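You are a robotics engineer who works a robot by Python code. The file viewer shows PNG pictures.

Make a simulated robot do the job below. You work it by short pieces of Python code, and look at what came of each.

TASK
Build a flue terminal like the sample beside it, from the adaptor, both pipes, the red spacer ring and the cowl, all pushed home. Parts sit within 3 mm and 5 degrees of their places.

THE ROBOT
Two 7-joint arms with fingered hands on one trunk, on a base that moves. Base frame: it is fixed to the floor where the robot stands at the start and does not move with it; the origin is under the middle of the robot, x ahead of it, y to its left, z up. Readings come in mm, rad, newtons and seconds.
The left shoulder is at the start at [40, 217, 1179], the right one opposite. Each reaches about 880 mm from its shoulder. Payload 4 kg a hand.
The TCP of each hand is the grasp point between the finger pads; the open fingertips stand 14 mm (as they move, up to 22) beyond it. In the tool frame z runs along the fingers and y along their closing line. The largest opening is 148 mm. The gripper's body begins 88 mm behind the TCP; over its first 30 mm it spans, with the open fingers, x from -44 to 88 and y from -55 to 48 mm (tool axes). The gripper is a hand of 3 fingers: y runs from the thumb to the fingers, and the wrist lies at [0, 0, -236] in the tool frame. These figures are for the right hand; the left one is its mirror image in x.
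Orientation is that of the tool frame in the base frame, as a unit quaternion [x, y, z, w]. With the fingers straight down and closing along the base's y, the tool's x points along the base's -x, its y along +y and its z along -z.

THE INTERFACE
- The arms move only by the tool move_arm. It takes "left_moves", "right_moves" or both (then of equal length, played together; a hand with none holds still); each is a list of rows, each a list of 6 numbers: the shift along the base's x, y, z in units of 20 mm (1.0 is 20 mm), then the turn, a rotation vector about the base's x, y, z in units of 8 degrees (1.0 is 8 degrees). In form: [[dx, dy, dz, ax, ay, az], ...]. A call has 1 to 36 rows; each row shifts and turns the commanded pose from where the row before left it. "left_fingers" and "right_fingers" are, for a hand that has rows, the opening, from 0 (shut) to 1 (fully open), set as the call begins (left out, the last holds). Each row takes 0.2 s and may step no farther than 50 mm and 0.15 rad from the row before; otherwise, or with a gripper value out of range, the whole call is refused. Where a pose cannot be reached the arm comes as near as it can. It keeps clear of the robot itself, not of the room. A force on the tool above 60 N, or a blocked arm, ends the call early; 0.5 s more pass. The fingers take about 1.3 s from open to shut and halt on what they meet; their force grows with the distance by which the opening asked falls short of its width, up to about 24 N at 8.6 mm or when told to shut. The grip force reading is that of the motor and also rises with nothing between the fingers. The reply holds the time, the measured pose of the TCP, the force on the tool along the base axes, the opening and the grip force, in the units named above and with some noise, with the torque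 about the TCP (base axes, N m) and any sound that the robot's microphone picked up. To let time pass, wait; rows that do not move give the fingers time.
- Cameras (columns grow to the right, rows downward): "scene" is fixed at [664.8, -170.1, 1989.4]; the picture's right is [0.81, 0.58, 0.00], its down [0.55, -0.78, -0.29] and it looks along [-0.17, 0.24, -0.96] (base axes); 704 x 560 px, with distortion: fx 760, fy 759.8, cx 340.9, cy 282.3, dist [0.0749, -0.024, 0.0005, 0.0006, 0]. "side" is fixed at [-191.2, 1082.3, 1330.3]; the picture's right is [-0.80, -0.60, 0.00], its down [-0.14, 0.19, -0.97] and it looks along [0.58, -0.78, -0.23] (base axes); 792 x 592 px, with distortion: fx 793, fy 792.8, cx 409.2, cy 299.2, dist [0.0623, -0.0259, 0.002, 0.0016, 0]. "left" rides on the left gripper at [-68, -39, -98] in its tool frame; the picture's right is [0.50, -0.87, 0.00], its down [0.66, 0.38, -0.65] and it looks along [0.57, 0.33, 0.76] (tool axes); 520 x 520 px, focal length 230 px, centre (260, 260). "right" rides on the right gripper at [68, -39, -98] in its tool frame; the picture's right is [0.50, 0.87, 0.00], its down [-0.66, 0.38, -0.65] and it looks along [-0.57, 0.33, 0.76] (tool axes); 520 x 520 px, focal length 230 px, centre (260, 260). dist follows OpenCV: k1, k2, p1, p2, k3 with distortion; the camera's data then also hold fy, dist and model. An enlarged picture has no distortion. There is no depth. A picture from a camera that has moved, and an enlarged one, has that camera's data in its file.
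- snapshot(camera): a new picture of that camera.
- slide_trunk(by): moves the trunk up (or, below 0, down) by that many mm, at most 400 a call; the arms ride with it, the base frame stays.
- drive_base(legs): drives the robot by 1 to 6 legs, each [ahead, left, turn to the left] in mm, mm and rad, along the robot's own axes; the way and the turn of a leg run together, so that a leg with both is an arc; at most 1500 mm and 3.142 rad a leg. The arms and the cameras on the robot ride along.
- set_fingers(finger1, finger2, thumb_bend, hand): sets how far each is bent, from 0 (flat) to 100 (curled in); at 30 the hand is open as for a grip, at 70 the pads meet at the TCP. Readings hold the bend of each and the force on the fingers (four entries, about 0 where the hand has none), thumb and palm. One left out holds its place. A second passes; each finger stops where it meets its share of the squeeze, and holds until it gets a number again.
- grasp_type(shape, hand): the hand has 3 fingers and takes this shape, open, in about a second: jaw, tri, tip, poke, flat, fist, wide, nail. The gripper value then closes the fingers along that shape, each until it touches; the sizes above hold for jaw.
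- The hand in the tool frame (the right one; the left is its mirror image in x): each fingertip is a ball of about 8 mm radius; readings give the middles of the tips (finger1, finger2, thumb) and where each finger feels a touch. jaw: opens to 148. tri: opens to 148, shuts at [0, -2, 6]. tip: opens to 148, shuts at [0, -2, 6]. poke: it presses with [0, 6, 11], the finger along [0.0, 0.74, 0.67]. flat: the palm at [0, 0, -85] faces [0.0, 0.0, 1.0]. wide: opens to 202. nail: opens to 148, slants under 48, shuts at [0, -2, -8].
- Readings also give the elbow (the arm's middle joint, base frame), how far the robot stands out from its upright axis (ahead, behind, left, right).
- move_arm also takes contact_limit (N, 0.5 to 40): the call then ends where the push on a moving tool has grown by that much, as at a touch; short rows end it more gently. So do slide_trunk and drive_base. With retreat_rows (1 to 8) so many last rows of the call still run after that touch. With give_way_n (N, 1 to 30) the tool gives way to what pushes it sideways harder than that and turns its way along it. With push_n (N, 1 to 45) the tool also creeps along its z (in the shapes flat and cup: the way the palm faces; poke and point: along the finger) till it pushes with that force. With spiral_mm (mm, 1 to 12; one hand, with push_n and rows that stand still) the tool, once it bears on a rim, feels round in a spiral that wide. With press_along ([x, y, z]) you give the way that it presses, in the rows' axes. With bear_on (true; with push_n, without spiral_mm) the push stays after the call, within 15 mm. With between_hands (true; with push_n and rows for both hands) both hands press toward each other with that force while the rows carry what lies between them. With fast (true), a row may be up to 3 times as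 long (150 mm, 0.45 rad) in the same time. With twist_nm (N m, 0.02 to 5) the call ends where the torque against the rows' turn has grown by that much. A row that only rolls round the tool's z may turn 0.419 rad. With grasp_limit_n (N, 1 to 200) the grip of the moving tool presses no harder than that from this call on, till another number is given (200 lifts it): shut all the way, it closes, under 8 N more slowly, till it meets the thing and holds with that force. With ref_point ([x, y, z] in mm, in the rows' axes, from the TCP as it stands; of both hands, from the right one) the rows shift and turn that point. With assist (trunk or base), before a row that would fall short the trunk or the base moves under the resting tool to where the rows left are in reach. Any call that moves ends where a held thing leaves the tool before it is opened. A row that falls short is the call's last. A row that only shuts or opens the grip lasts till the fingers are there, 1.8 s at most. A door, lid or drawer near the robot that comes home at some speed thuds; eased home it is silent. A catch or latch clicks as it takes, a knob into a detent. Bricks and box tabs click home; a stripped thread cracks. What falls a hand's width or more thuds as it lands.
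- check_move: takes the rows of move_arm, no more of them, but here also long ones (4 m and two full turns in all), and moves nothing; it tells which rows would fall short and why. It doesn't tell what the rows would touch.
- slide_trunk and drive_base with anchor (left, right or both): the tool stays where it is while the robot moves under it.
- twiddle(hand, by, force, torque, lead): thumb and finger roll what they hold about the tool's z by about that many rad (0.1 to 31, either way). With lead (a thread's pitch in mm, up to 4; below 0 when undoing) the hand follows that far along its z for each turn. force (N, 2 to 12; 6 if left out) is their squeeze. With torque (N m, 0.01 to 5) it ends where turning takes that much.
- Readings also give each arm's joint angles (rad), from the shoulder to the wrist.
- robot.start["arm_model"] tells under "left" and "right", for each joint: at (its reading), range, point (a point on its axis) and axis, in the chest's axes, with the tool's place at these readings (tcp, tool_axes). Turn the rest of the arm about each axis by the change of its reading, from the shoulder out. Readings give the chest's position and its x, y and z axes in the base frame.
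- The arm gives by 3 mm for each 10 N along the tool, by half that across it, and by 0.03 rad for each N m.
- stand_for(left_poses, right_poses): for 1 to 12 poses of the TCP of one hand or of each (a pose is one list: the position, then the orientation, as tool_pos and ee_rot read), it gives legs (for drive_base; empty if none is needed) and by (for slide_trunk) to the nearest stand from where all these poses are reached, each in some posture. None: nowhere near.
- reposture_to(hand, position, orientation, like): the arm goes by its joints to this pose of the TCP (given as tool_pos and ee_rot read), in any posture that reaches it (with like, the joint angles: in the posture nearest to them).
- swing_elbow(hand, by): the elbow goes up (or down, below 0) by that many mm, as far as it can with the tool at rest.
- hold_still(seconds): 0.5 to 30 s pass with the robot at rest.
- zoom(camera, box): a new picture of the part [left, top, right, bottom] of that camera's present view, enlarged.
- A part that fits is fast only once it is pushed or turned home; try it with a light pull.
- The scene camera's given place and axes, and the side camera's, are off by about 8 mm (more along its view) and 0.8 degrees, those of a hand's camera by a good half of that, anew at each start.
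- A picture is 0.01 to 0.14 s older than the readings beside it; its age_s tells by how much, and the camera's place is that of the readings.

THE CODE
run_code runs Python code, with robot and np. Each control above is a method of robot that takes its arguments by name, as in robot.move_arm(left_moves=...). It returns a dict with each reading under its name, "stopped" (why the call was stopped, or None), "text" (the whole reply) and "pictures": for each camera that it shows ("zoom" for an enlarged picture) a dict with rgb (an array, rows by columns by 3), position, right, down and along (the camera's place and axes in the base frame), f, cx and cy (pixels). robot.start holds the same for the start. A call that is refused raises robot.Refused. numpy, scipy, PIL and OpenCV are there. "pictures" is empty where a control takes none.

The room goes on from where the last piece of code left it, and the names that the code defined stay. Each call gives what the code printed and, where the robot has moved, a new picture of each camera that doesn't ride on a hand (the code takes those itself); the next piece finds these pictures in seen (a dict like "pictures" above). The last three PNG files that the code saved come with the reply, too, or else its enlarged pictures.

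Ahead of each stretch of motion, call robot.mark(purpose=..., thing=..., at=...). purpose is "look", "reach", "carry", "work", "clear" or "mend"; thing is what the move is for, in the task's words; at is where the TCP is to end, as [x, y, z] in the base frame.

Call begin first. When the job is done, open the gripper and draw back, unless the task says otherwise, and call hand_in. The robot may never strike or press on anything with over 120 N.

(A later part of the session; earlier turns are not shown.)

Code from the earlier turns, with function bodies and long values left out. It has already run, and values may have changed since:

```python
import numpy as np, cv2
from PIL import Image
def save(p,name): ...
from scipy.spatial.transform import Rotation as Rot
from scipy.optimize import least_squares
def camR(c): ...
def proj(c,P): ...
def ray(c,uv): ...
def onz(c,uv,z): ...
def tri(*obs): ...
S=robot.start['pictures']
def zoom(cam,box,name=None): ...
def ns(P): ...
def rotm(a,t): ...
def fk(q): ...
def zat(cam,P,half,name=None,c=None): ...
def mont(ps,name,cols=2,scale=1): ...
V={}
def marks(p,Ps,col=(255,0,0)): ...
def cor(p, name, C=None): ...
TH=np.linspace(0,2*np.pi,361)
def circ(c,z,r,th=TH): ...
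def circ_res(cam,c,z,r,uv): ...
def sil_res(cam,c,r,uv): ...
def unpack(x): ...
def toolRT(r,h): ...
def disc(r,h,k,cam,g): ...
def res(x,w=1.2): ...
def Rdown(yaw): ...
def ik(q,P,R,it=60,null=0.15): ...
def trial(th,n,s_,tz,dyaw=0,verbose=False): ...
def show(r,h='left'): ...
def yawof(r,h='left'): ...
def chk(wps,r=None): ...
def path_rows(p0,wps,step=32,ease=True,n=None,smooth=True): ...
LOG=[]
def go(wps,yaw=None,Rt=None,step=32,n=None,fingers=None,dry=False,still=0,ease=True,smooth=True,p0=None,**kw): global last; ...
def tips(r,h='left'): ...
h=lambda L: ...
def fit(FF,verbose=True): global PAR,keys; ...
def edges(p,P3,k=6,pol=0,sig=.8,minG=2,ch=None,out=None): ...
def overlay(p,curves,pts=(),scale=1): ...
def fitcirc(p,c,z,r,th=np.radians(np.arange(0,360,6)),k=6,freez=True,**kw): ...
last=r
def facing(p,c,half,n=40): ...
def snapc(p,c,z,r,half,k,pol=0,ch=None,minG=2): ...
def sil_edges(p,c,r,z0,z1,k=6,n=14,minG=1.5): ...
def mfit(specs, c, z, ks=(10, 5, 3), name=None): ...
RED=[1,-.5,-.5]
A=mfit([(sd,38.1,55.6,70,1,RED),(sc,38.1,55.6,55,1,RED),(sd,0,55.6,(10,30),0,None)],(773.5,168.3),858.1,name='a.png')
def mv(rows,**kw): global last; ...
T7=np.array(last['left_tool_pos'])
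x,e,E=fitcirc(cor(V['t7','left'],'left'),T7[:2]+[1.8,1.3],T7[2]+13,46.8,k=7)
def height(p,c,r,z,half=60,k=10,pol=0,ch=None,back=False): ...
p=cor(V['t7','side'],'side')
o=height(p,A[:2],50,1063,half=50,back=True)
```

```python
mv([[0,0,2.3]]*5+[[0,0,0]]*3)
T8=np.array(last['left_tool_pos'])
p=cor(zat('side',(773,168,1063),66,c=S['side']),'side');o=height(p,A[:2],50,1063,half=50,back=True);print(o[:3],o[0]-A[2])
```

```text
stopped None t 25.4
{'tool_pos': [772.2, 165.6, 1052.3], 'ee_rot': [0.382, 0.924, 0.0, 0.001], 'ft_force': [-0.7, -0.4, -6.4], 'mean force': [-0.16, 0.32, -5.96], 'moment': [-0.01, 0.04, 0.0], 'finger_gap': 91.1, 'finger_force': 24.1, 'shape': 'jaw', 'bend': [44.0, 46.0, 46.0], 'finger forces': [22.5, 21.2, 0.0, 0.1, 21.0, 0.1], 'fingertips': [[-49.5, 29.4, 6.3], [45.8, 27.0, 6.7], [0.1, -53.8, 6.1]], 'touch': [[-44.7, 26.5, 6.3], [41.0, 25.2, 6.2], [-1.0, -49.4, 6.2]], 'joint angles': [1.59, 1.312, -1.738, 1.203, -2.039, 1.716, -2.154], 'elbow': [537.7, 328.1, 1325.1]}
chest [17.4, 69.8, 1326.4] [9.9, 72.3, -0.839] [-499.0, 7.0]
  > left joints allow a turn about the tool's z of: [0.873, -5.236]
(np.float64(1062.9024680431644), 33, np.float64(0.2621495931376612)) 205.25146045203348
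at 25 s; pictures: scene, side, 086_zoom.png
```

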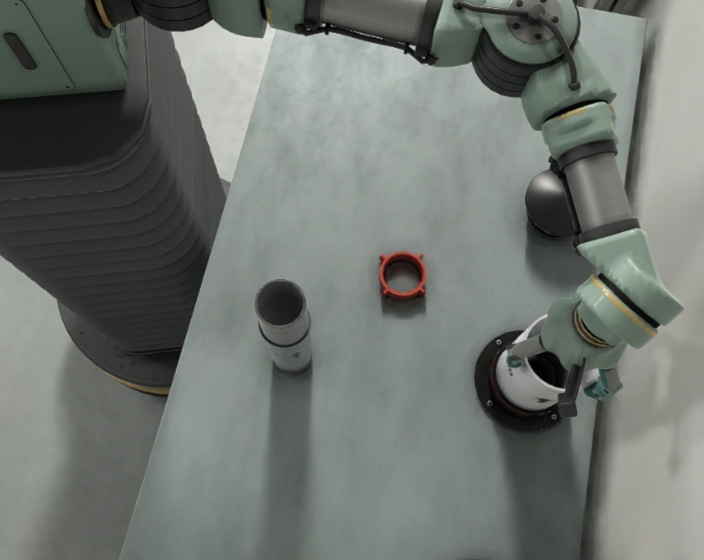

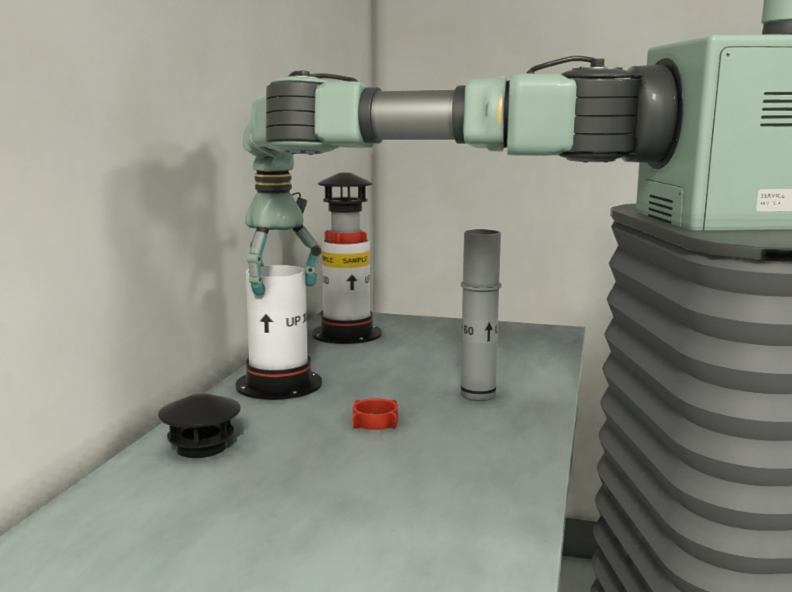

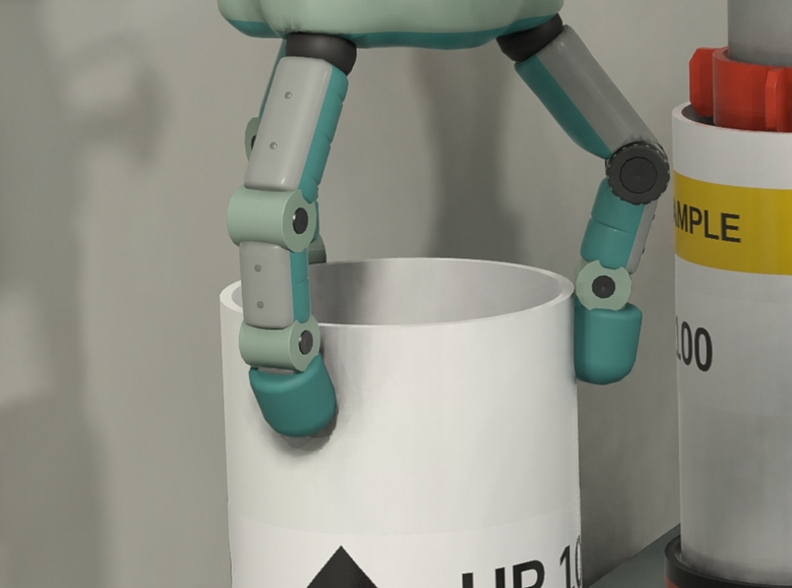

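```python
V['a8','side']=zat('side',(773,168,905),66,'a.png',c=S['side'])
V['a8','scene']=zat('scene',(773,168,905),64,'b.png',c=cor(S['scene'],'scene'))
def adaptor(name=None,c=None):
    sd=cor(zat('side',(773,168,905),66,c=S['side']),'side');sc=cor(zat('scene',(773,168,905),64,c=cor(S['scene'],'scene')),'scene')
    c=A if c is None else c
    return mfit([(sd,38.1,55.6,70,1,RED),(sc,38.1,55.6,55,1,RED),(sd,0,55.6,(10,30),0,None)],c[:2],c[2],name=name)
A8=adaptor();print(A8-A)
```

```text
[772.9  166.37 858.32] [(39, -0.21, 0.49), (40, 0.17, 0.22), (12, -1.34, 1.83)]
[-0.6  -1.26  0.67]
at 25 s; pictures: a.png, b.png
```

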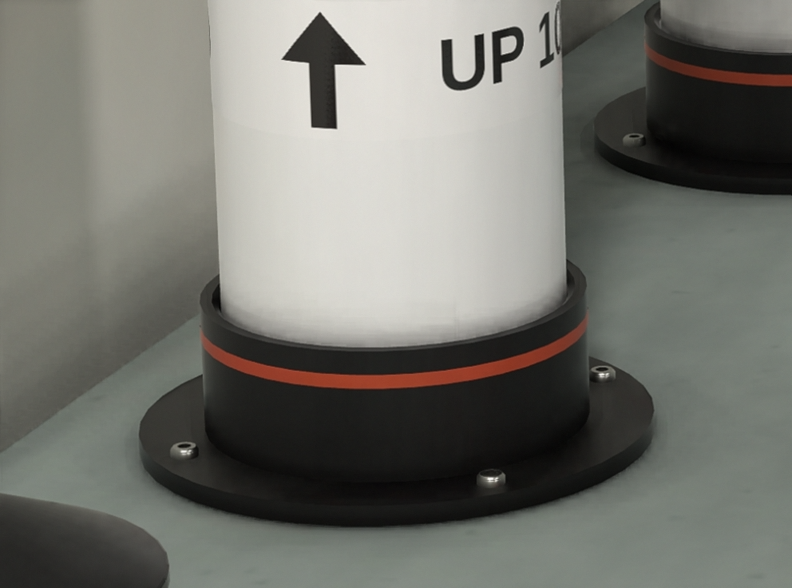

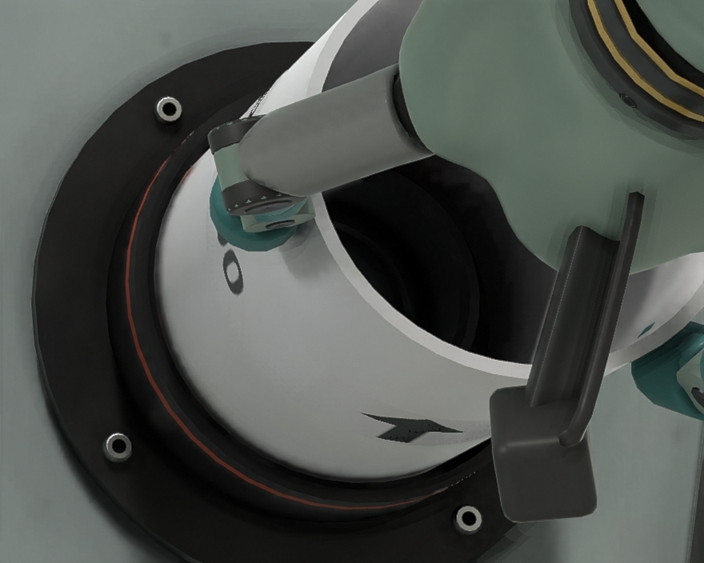

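```python
mv([[0,0,-1.9]]*2)
robot.mark(purpose='clear',thing='outer pipe',at=[771,166,1095])
mv([[0,0,0]]*3+[[0,0,5],[0,0,12],[0,0,15],[-3,-2,15]],left_fingers=0.9)
robot.mark(purpose='reach',thing='inner pipe',at=[469.4,-4.6,1123])
go([(700,125,1150),(560,47,1190),(482,3,1186),(469,-5,1168)],yaw=-35,step=34,fingers=0.7)
r9=last;T9=np.array(r9['left_tool_pos'])
V['t9','left']=zoom('left',[160,140,360,340]);V['t9','side']=zat('side',T9+[0,0,-15],66,'b.png',c=S['side'])
x,e,E=fitcirc(cor(V['t9','left'],'left'),(469.4,-4.6),1138,26.7,k=7);print(x,e,x-T9)
Image.fromarray(overlay(V['t9','left'],[],[E],1)).save('a.png')
A9=adaptor();print(A9)
```

```text
stopped None t 26.2
{'tool_pos': [771.9, 165.6, 1049.3], 'ee_rot': [0.381, 0.925, -0.001, 0.001], 'ft_force': [0.6, 2.0, 0.3], 'moment': [-0.01, 0.05, -0.02], 'finger_gap': 91.0, 'finger_force': 24.0, 'shape': 'jaw', 'bend': [44.0, 46.0, 46.0], 'finger forces': [22.6, 21.5, 0.0, 0.1, 20.4, 0.0], 'fingertips': [[-49.5, 29.4, 6.3], [45.8, 27.0, 6.7], [0.1, -53.8, 6.1]], 'touch': [[-45.3, 25.8, 5.5], [41.0, 24.8, 5.5], [-1.5, -47.7, 6.8]], 'joint angles': [1.585, 1.311, -1.737, 1.196, -2.033, 1.709, -2.155], 'elbow': [541.5, 330.5, 1325.4]}
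chest [18.4, 70.9, 1327.1] [9.9, 72.4, -0.839] [-499.0, 7.0]
  > left joints allow a turn about the tool's z of: [0.873, -5.236]
stopped None t 30.0
{'tool_pos': [769.1, 164.3, 1095.4], 'ee_rot': [0.382, 0.924, 0.0, 0.001], 'ft_force': [0.2, -0.2, 0.6], 'moment': [0.02, 0.0, 0.01], 'finger_gap': 132.6, 'finger_force': 0.1, 'shape': 'jaw', 'bend': [34.0, 34.0, 35.0], 'finger forces': [0.1, 0.0, 0.0, 0.0, 0.0, 0.1], 'fingertips': [[-64.7, 37.6, 6.1], [64.5, 36.8, 5.7], [-0.4, -75.2, 6.0]], 'joint angles': [1.703, 1.323, -1.738, 1.223, -2.122, 1.864, -2.211], 'elbow': [537.1, 329.6, 1338.2]}
chest [18.0, 70.5, 1327.1] [9.9, 72.3, -0.839] [-499.0, 7.0]
  > left joints allow a turn about the tool's z of: [0.698, -5.236]
stopped None t 33.8
{'tool_pos': [468.0, -4.2, 1167.4], 'ee_rot': [0.301, 0.954, -0.001, 0.0], 'ft_force': [0.0, 0.4, -0.7], 'moment': [-0.01, -0.03, 0.0], 'finger_gap': 102.4, 'finger_force': 0.1, 'shape': 'jaw', 'bend': [42.0, 42.0, 43.0], 'finger forces': [0.1, 0.0, 0.0, 0.0, 0.1, 0.0], 'fingertips': [[-52.6, 30.2, 6.3], [52.1, 29.5, 6.2], [-0.6, -59.9, 6.5]], 'joint angles': [1.737, 1.11, -1.477, 2.278, -2.079, 2.105, -0.88], 'elbow': [557.4, 259.3, 1358.6]}
chest [15.8, 68.0, 1327.3] [9.9, 72.3, -0.839] [-499.0, 7.0]
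  > left joints allow a turn about the tool's z of: [2.094, -4.363]
[ 469.77   -3.27 1139.41] 0.023074393094722166 [  1.77   0.93 -27.99]
[773.24 166.3  857.63] [(40, -0.16, 0.45), (40, 0.83, 0.84), (21, 0.14, 1.06)]
[773.24 166.3  857.63]
at 34 s; pictures: scene, side, b.png, a.png
```

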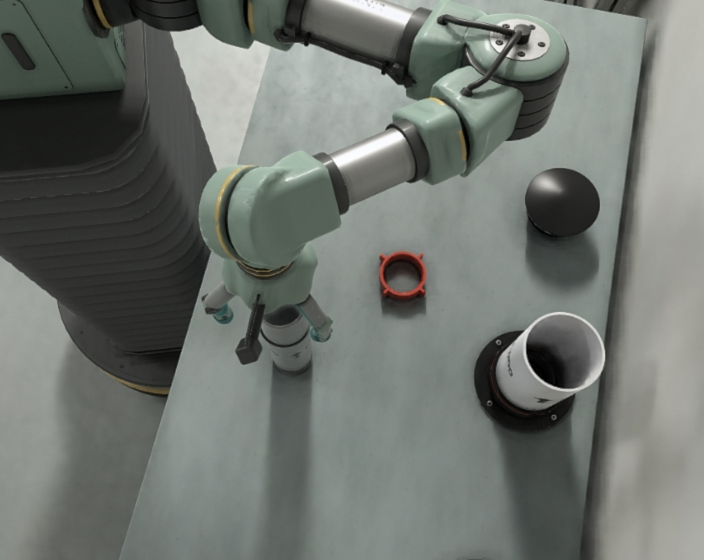

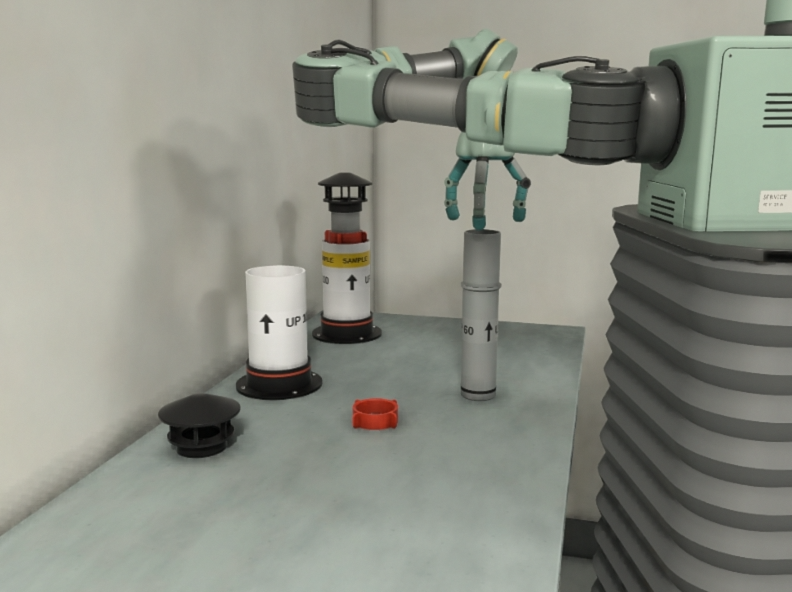

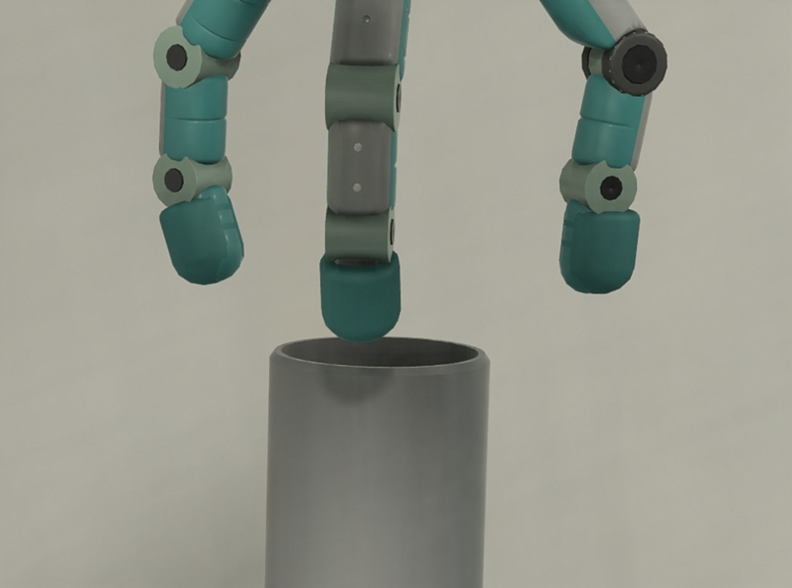

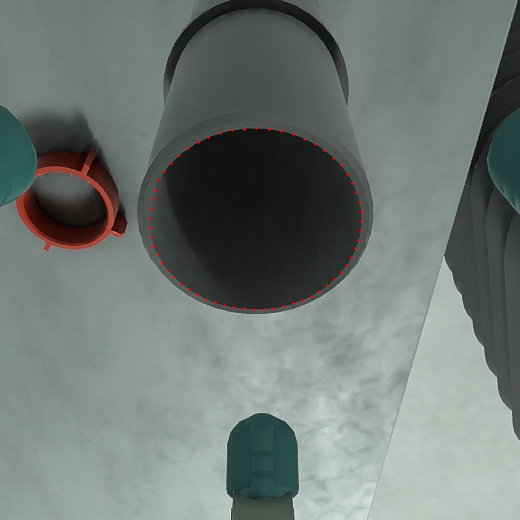

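```python
go([T9+[1.3,-.8,-44.4]],step=14,fingers=0.56)
mv([[0,0,0]],left_fingers=0.0)
r10=last;T10=np.array(r10['left_tool_pos'])
V['t10','left']=zoom('left',[160,160,360,360]);V['t10','side']=zat('side',T10,66,'b.png',c=S['side'])
x,e,E=fitcirc(cor(V['t10','left'],'left'),(469.8,-3.3),1139,26.7,k=7);print(x,e,x-T10)
Image.fromarray(overlay(V['t10','left'],[],[E],1)).save('a.png')
tgt=A9[:2]-np.array([469.4,-4.6])+T10[:2];print(tgt)
WPI=[(T10[0]+2,T10[1]+1,1160),(520,24,1260),(620,80,1335),(720,137,1352),(tgt[0],tgt[1],1340)]
go(WPI,dry=True,step=28)
```

```text
stopped None t 35.5
{'tool_pos': [470.4, -5.5, 1122.7], 'ee_rot': [0.301, 0.954, -0.001, 0.0], 'ft_force': [0.0, 0.3, 0.0], 'moment': [0.02, -0.01, -0.03], 'finger_gap': 81.6, 'finger_force': 0.0, 'shape': 'jaw', 'bend': [48.0, 48.0, 48.0], 'finger forces': [0.1, 0.0, 0.0, 0.1, 0.0, 0.1], 'fingertips': [[-42.0, 24.9, 5.4], [41.9, 25.0, 6.2], [-0.3, -49.1, 5.3]], 'joint angles': [1.627, 1.124, -1.508, 2.299, -2.147, 2.005, -0.831], 'elbow': [562.3, 261.3, 1339.7]}
chest [15.8, 68.1, 1327.3] [9.9, 72.3, -0.839] [-499.0, 7.0]
  > left joints allow a turn about the tool's z of: [2.269, -4.363]
stopped None t 37.1
{'tool_pos': [470.6, -5.5, 1122.4], 'ee_rot': [0.301, 0.954, -0.001, 0.0], 'ft_force': [0.7, -0.9, 0.1], 'mean force': [0.19, -0.14, 0.08], 'moment': [0.01, 0.02, -0.01], 'finger_gap': 54.5, 'finger_force': 24.6, 'shape': 'jaw', 'bend': [56.0, 55.0, 56.0], 'finger forces': [17.2, 17.4, 0.1, 0.1, 17.6, 0.0], 'fingertips': [[-29.9, 17.2, 4.9], [31.1, 17.7, 5.0], [0.0, -32.9, 5.1]], 'touch': [[-25.9, 15.5, 5.2], [26.6, 14.8, 4.8], [1.1, -27.5, 4.4]], 'joint angles': [1.627, 1.124, -1.508, 2.299, -2.147, 2.005, -0.829], 'elbow': [562.3, 261.3, 1339.7]}
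chest [16.0, 68.1, 1327.3] [9.9, 72.3, -0.839] [-499.0, 7.0]
  > left joints allow a turn about the tool's z of: [2.269, -4.363]
[ 470.43   -3.27 1138.52] 0.1778197828626641 [-0.17  2.23 16.12]
[774.44 165.4 ]
[[ 470.6    -5.5  1122.4 ]
 [ 470.72   -5.44 1130.73]
 [ 471.78   -4.91 1150.12]
 [ 475.66   -2.74 1177.45]
 [ 484.79    2.79 1203.03]
 [ 497.18   10.33 1226.68]
 [ 511.61   19.03 1248.72]
 [ 527.64   28.42 1269.34]
 [ 545.48   38.51 1288.04]
 [ 564.83   49.28 1304.76]
 [ 585.55   60.76 1319.2 ]
 [ 607.63   73.05 1330.63]
 [ 630.9    86.2  1338.04]
 [ 654.41   99.77 1343.84]
 [ 678.12  113.47 1348.39]
 [ 702.11  127.12 1351.28]
 [ 726.42  140.47 1351.77]
 [ 750.66  153.24 1347.54]
 [ 767.34  161.81 1342.46]
 [ 774.44  165.4  1340.  ]]
every row is in reach
left fingertips at the last pose, as now bent (base frame): [[808.0, 162.0, 1336.0], [758.0, 198.0, 1336.0], [754.0, 138.0, 1336.0]]
at 37 s; pictures: scene, side, b.png, a.png
```

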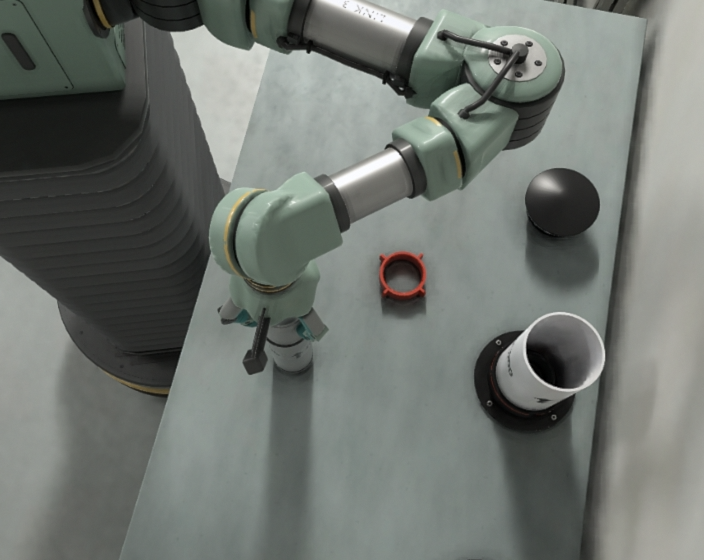

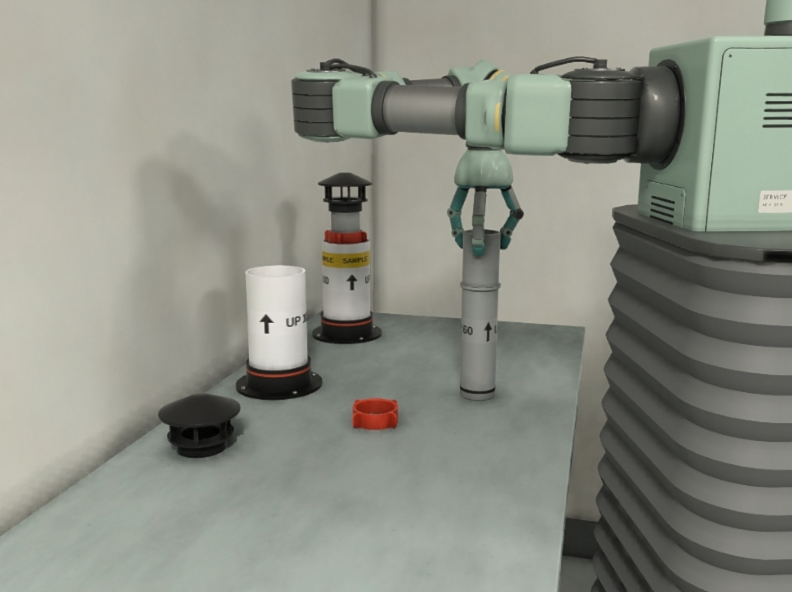

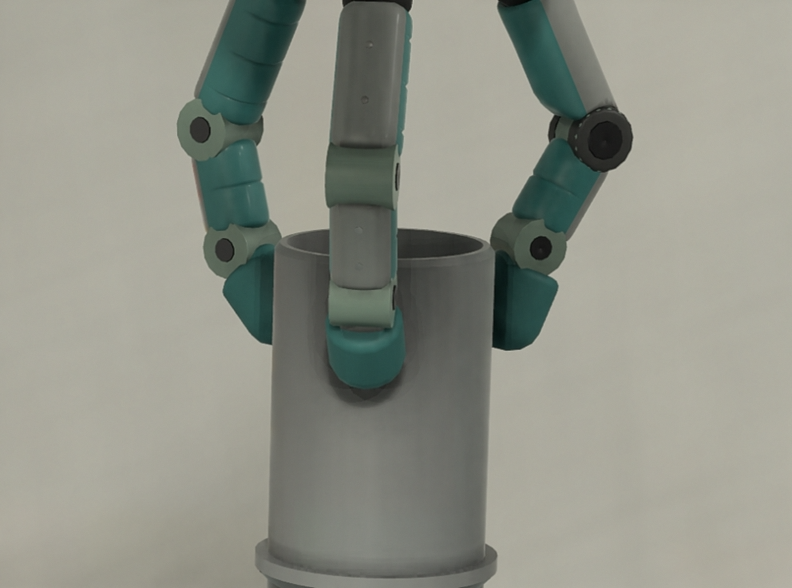

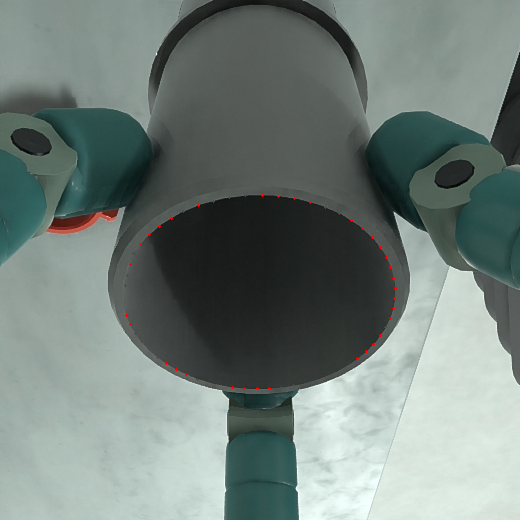

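```python
robot.mark(purpose='carry',thing='inner pipe',at=[774,165,1129.5])
go(WPI,step=22,still=2)
r11=last;T11=np.array(r11['left_tool_pos'])
V['b11','side']=zat('side',(773,166,1085),66,'a.png',c=S['side'])
V['b11','scene']=zat('scene',(773,166,1085),70,'b.png',c=cor(S['scene'],'scene'))
V['b11','left']=zoom('left',[195,75,325,205],'c.png')
V['t11','left']=zoom('left',[160,160,360,360])
V['t11','side']=zat('side',(773,166,1290),66,c=S['side'])
```

```text
stopped None t 43.4
{'tool_pos': [773.7, 166.3, 1339.8], 'ee_rot': [0.301, 0.954, 0.001, 0.002], 'ft_force': [0.4, -1.0, -0.6], 'mean force': [0.03, 0.1, -1.67], 'moment': [-0.03, 0.03, 0.01], 'finger_gap': 54.5, 'finger_force': 24.1, 'shape': 'jaw', 'bend': [56.0, 55.0, 56.0], 'finger forces': [19.8, 22.1, 0.0, 0.1, 23.5, 0.0], 'fingertips': [[-28.9, 17.1, 4.9], [30.5, 17.3, 5.5], [0.0, -32.9, 5.1]], 'touch': [[-25.2, 14.8, 4.7], [26.7, 15.1, 3.9], [1.0, -29.5, 5.3]], 'joint angles': [2.414, 0.997, -2.265, 0.764, -2.26, 2.445, -2.632], 'elbow': [525.3, 266.3, 1481.0]}
chest [17.1, 68.8, 1329.7] [9.9, 72.3, -0.839] [-499.0, 7.0]
  > left joints allow a turn about the tool's z of: [0.349, -5.934]
at 43 s; pictures: scene, side, a.png, b.png, c.png
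```

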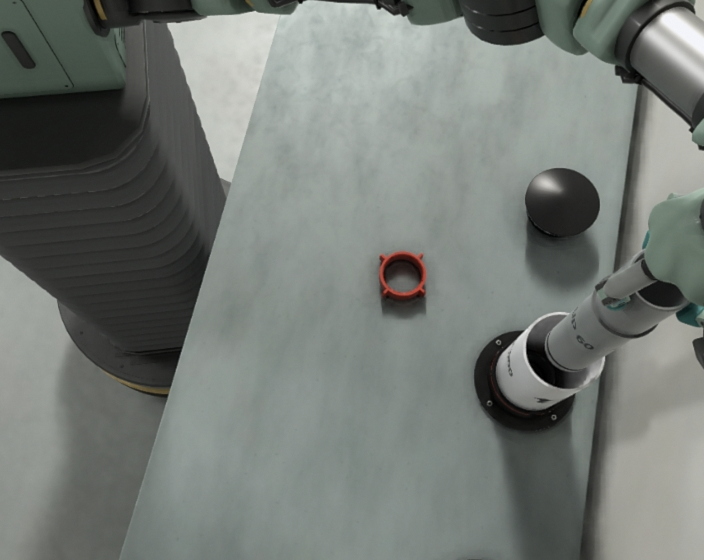

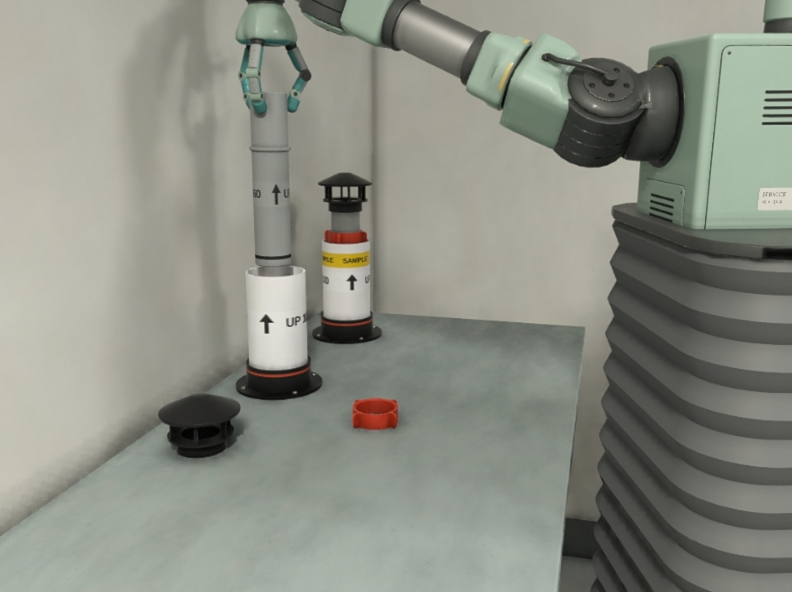

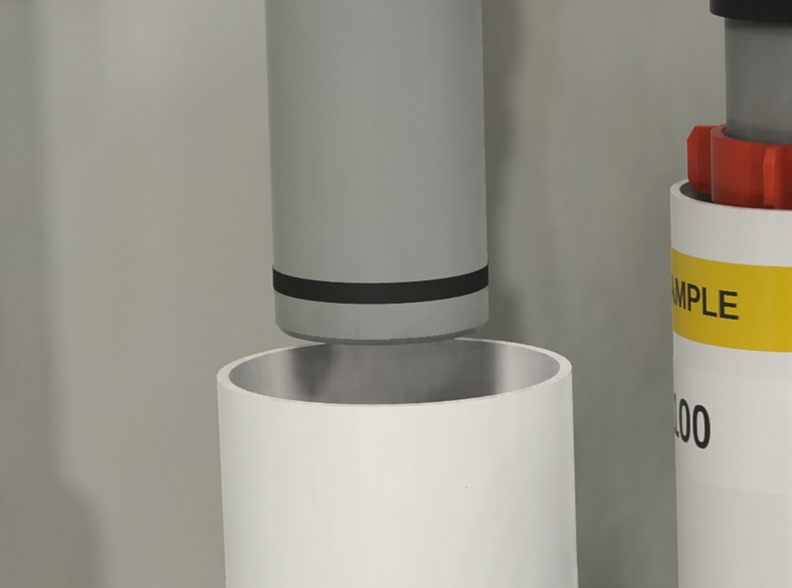

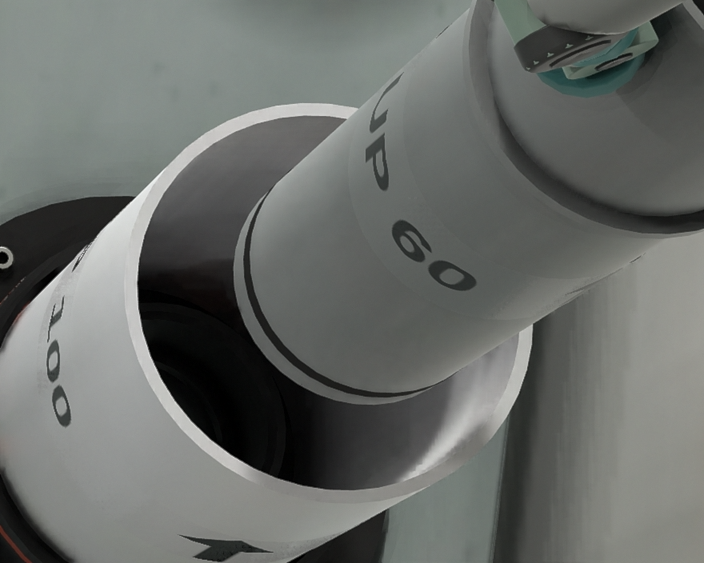

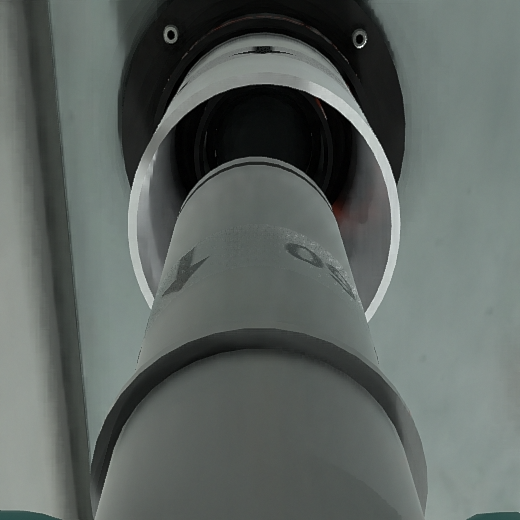

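```python
sd,sc,hl=cor(V['b11','side'],'side'),cor(V['b11','scene'],'scene'),cor(V['b11','left'],'left')
B=mfit([(sd,11.7,30,70,1,None),(sc,11.7,30,65,1,None),(sd,0,30,(20,45),0,None)],(776,168.5),1075.5,name='a.png')
O=mfit([(sc,0,46.8,100,1,None),(sd,0,46.8,-1,0,None)][:1]+[(sd,0,50,(-45,-8),0,None)],A9[:2],1062.7,name='b.png')
print('B-O',B-O,'B-A',B-A9)
x,e,E=fitcirc(cor(V['t11','left'],'left'),T11[:2]+[0,2],T11[2]+16,26.7,k=7);print('top',x,e,x-T11)
# side view: lateral place of the axis at several heights
def lat(p,c,r,z0,z1):
    E=sil_edges(p,c,r,z0,z1,k=14);w=np.array(c)-p['position'][:2];w/=np.linalg.norm(w);t=np.array([-w[1],w[0]])
    s=least_squares(lambda x:sil_res(p,c+t*x[0],r+x[1],E),[0,0],loss='cauchy',f_scale=.7);return s.x,t
print(lat(cor(V['t11','side'],'side'),A9[:2]+[2,2],30,1278,1305),lat(cor(V['t11','side'],'side'),A9[:2]+[2,2],30,1225,1255),lat(sd,A9[:2]+[2,2],30,1095,1130),lat(sd,A9[:2],50,1020,1055))
xo,e,E=fitcirc(hl,A9[:2],1062.7,46.8,th=facing(hl,A9[:2],110,50),k=7,freez=False,pol=1);print('hand: rim',xo,e)
xb,e,E2=fitcirc(hl,B[:2],B[2]+11.7,30,th=facing(hl,B[:2],45,50),k=4,freez=False,pol=1);print('hand: foot',xb,e,xb-xo)
Image.fromarray(overlay(hl,[],[E,E2],2)).save('c.png')
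```

```text
[ 775.    169.13 1075.76] [(40, -0.04, 0.21), (40, 1.09, 1.09), (28, -0.25, 0.55)]
[ 773.22  167.17 1060.51] [(34, 0.0, 0.23), (28, 0.2, 0.2)]
B-O [ 1.78  1.97 15.25] B-A [  1.76   2.83 218.13]
top [ 773.8   167.92 1354.6 ] 0.46231223200069793 [ 0.1   1.62 14.8 ]
(array([-0.79,  0.01]), array([0.69, 0.73])) (array([-0.4 ,  0.01]), array([0.69, 0.73])) (array([ 0.59, -0.02]), array([0.69, 0.73])) (array([0.62, 0.06]), array([0.69, 0.73]))
hand: rim [ 774.51  166.96 1062.7 ] 0.3289768587254088
hand: foot [ 776.21  169.23 1087.46] 0.02087160476489575 [ 1.7   2.28 24.76]
at 43 s; pictures: a.png, b.png, c.png
```

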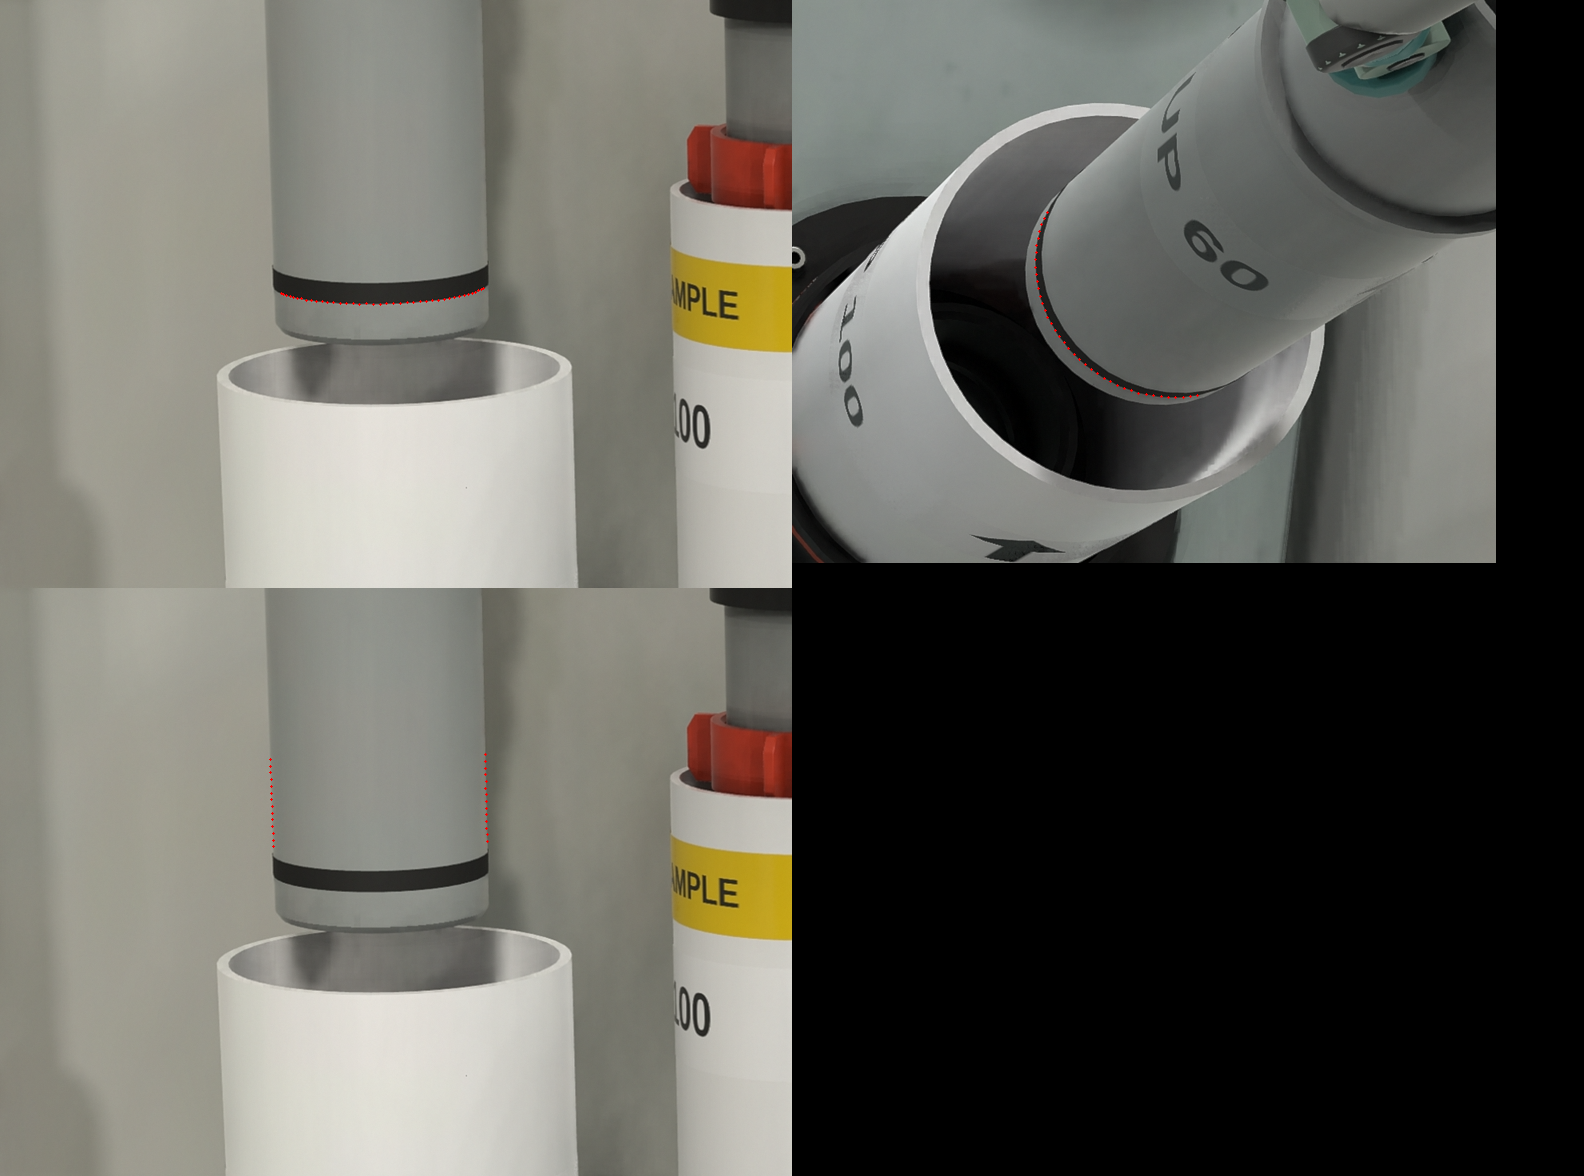

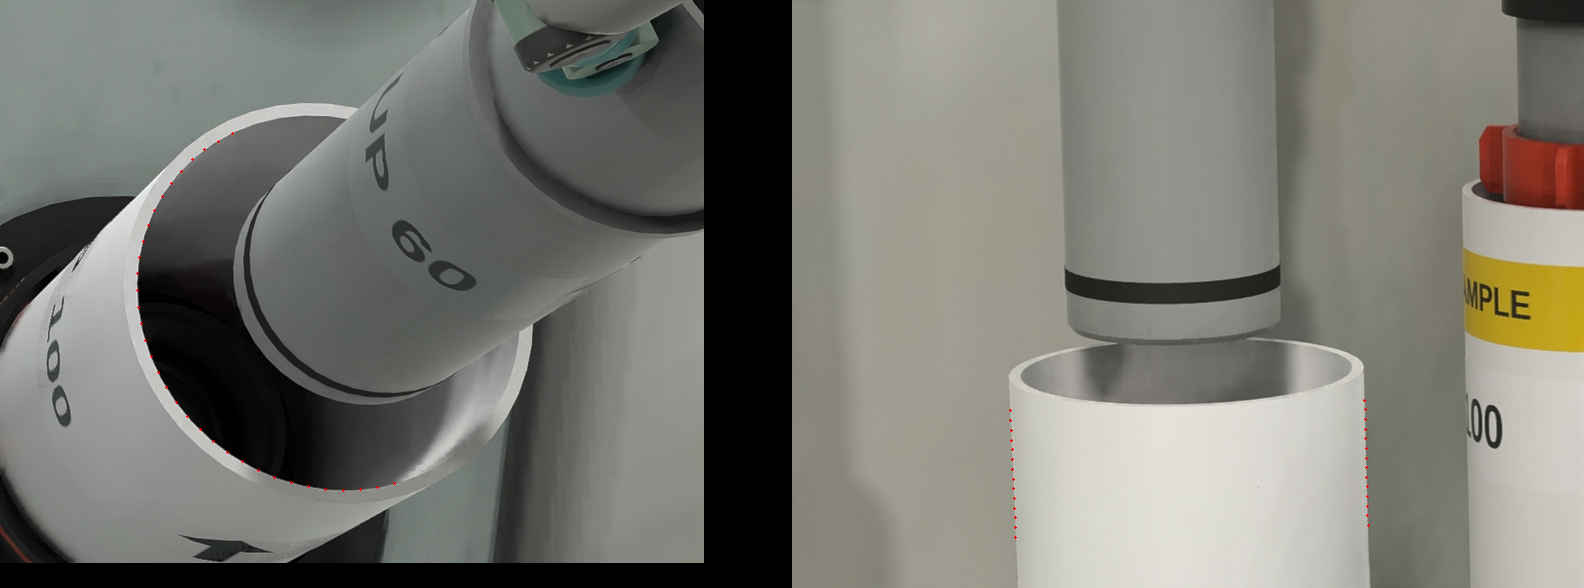

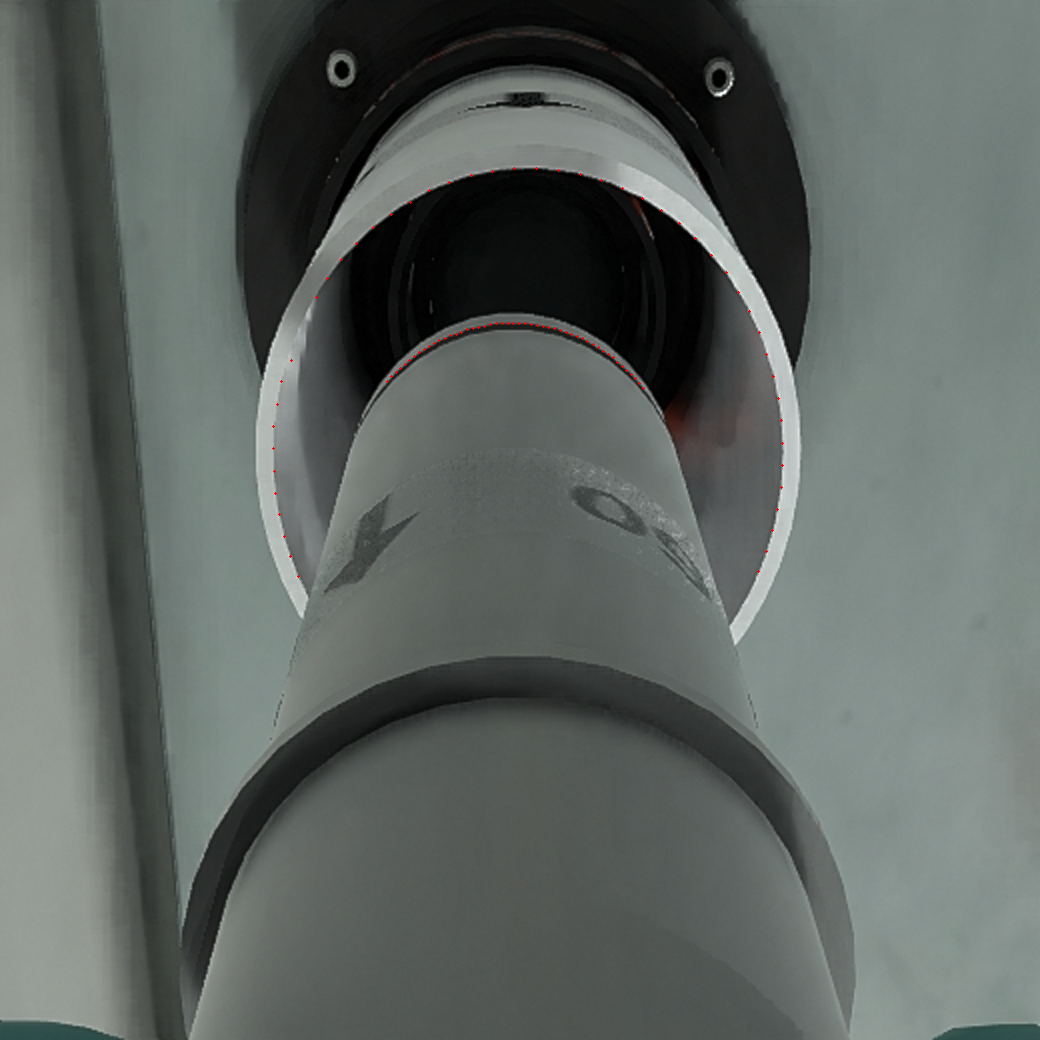

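```python
R11,_=toolRT(r11,'left')
foot_tool=R11.T@(B-T11); axis_tool=R11.T@(np.r_[np.array([.69,.73])*1.4/190,-1]);print(foot_tool,axis_tool*100)
Rt=Rot.from_rotvec([-.0044,.0042,0]).as_matrix()@R11
go([T11+[-.7,-1.2,-167]],Rt=Rt,step=18,still=1)
r12=last;R12,T12=toolRT(r12,'left')
print('foot',R12@foot_tool+T12,'target',A9,'axis',R12@axis_tool*100)
V['b12','side']=zat('side',(773,166,1115),66,'a.png',c=S['side'])
V['b12','left']=zoom('left',[180,90,340,250],'c.png')
sd=cor(V['b12','side'],'side');print(lat(sd,A9[:2],30,1110,1145),lat(sd,A9[:2],30,1066,1085),lat(sd,A9[:2],50,1040,1055))
```

```text
[  1.41   2.25 264.04] [  0.21   0.42 100.  ]
stopped None t 46.1
{'tool_pos': [772.2, 163.9, 1174.6], 'ee_rot': [0.3, 0.954, -0.004, 0.001], 'ft_force': [0.8, -0.2, -0.4], 'moment': [0.04, -0.02, 0.01], 'finger_gap': 54.5, 'finger_force': 24.3, 'shape': 'jaw', 'bend': [56.0, 55.0, 56.0], 'finger forces': [20.7, 20.7, 0.1, 0.0, 23.2, 0.1], 'fingertips': [[-28.6, 16.0, 3.8], [30.7, 17.8, 4.8], [0.0, -32.9, 5.1]], 'touch': [[-24.6, 14.3, 5.6], [27.2, 15.6, 5.3], [0.4, -29.6, 4.5]], 'joint angles': [2.084, 1.269, -2.03, 1.159, -2.122, 2.03, -2.161], 'elbow': [539.1, 321.2, 1386.8]}
chest [17.2, 69.0, 1329.7] [9.9, 72.3, -0.839] [-499.0, 7.0]
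  > left joints allow a turn about the tool's z of: [0.873, -5.411]
foot [772.2  164.38 910.55] target [773.24 166.3  857.63] axis [   0.02   -0.36 -100.  ]
(array([-1.1 , -0.05]), array([0.69, 0.73])) (array([-1.21,  0.01]), array([0.69, 0.73])) (array([0.59, 0.07]), array([0.69, 0.73]))
at 46 s; pictures: scene, side, a.png, c.png
```

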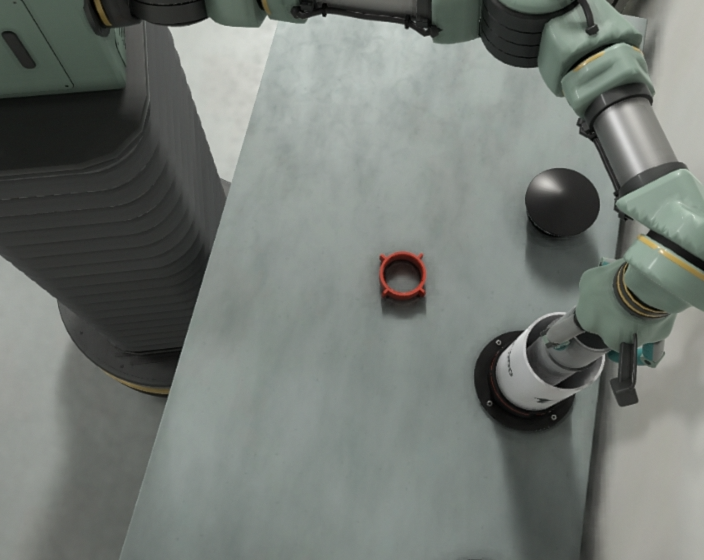

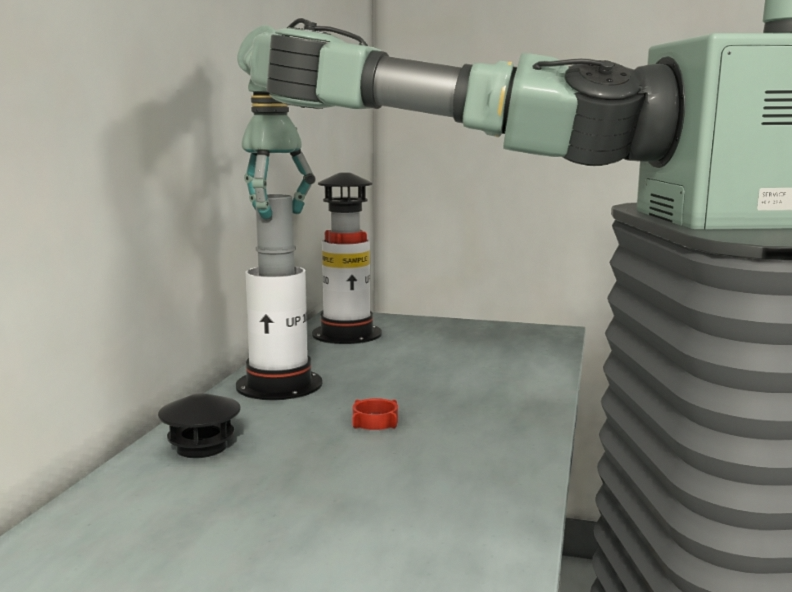

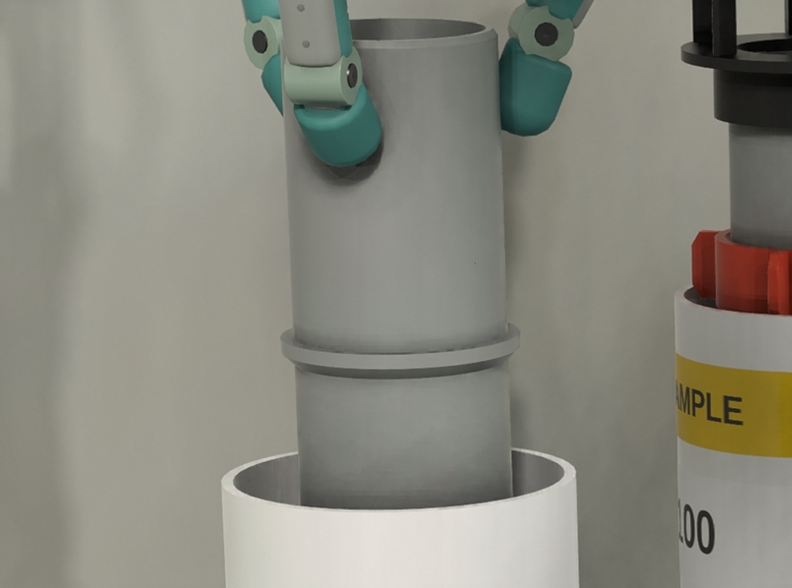

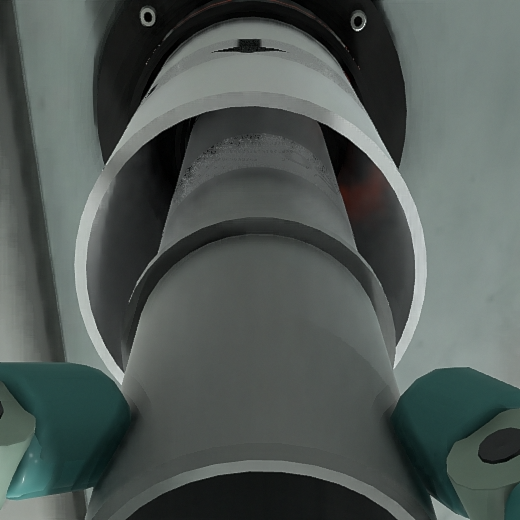

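```python
mv([[.5,.8,-3],[.4,.7,-3.5]]+[[0,0,-3]]*4+[[0,0,-4]]*6+[[0,0,-2.5]],contact_limit=6)
```

```text
stopped None t 49.4
{'tool_pos': [773.3, 165.4, 1130.4], 'ee_rot': [0.3, 0.954, -0.005, 0.002], 'ft_force': [0.0, -1.0, 1.7], 'moment': [0.0, -0.03, -0.02], 'finger_gap': 54.5, 'finger_force': 24.4, 'shape': 'jaw', 'bend': [56.0, 55.0, 56.0], 'finger forces': [20.5, 21.8, 0.0, 0.0, 24.0, 0.1], 'fingertips': [[-28.6, 16.0, 3.8], [30.7, 17.8, 4.8], [0.0, -32.9, 5.1]], 'touch': [[-24.5, 14.0, 5.1], [27.3, 14.3, 4.9], [0.8, -29.0, 4.5]], 'joint angles': [1.96, 1.293, -1.997, 1.182, -2.056, 1.888, -2.084], 'elbow': [538.8, 329.0, 1364.5]}
chest [16.9, 68.5, 1328.8] [9.9, 72.3, -0.839] [-499.0, 7.0]
  > left joints allow a turn about the tool's z of: [0.873, -5.236]
at 49 s; pictures: scene, side
```

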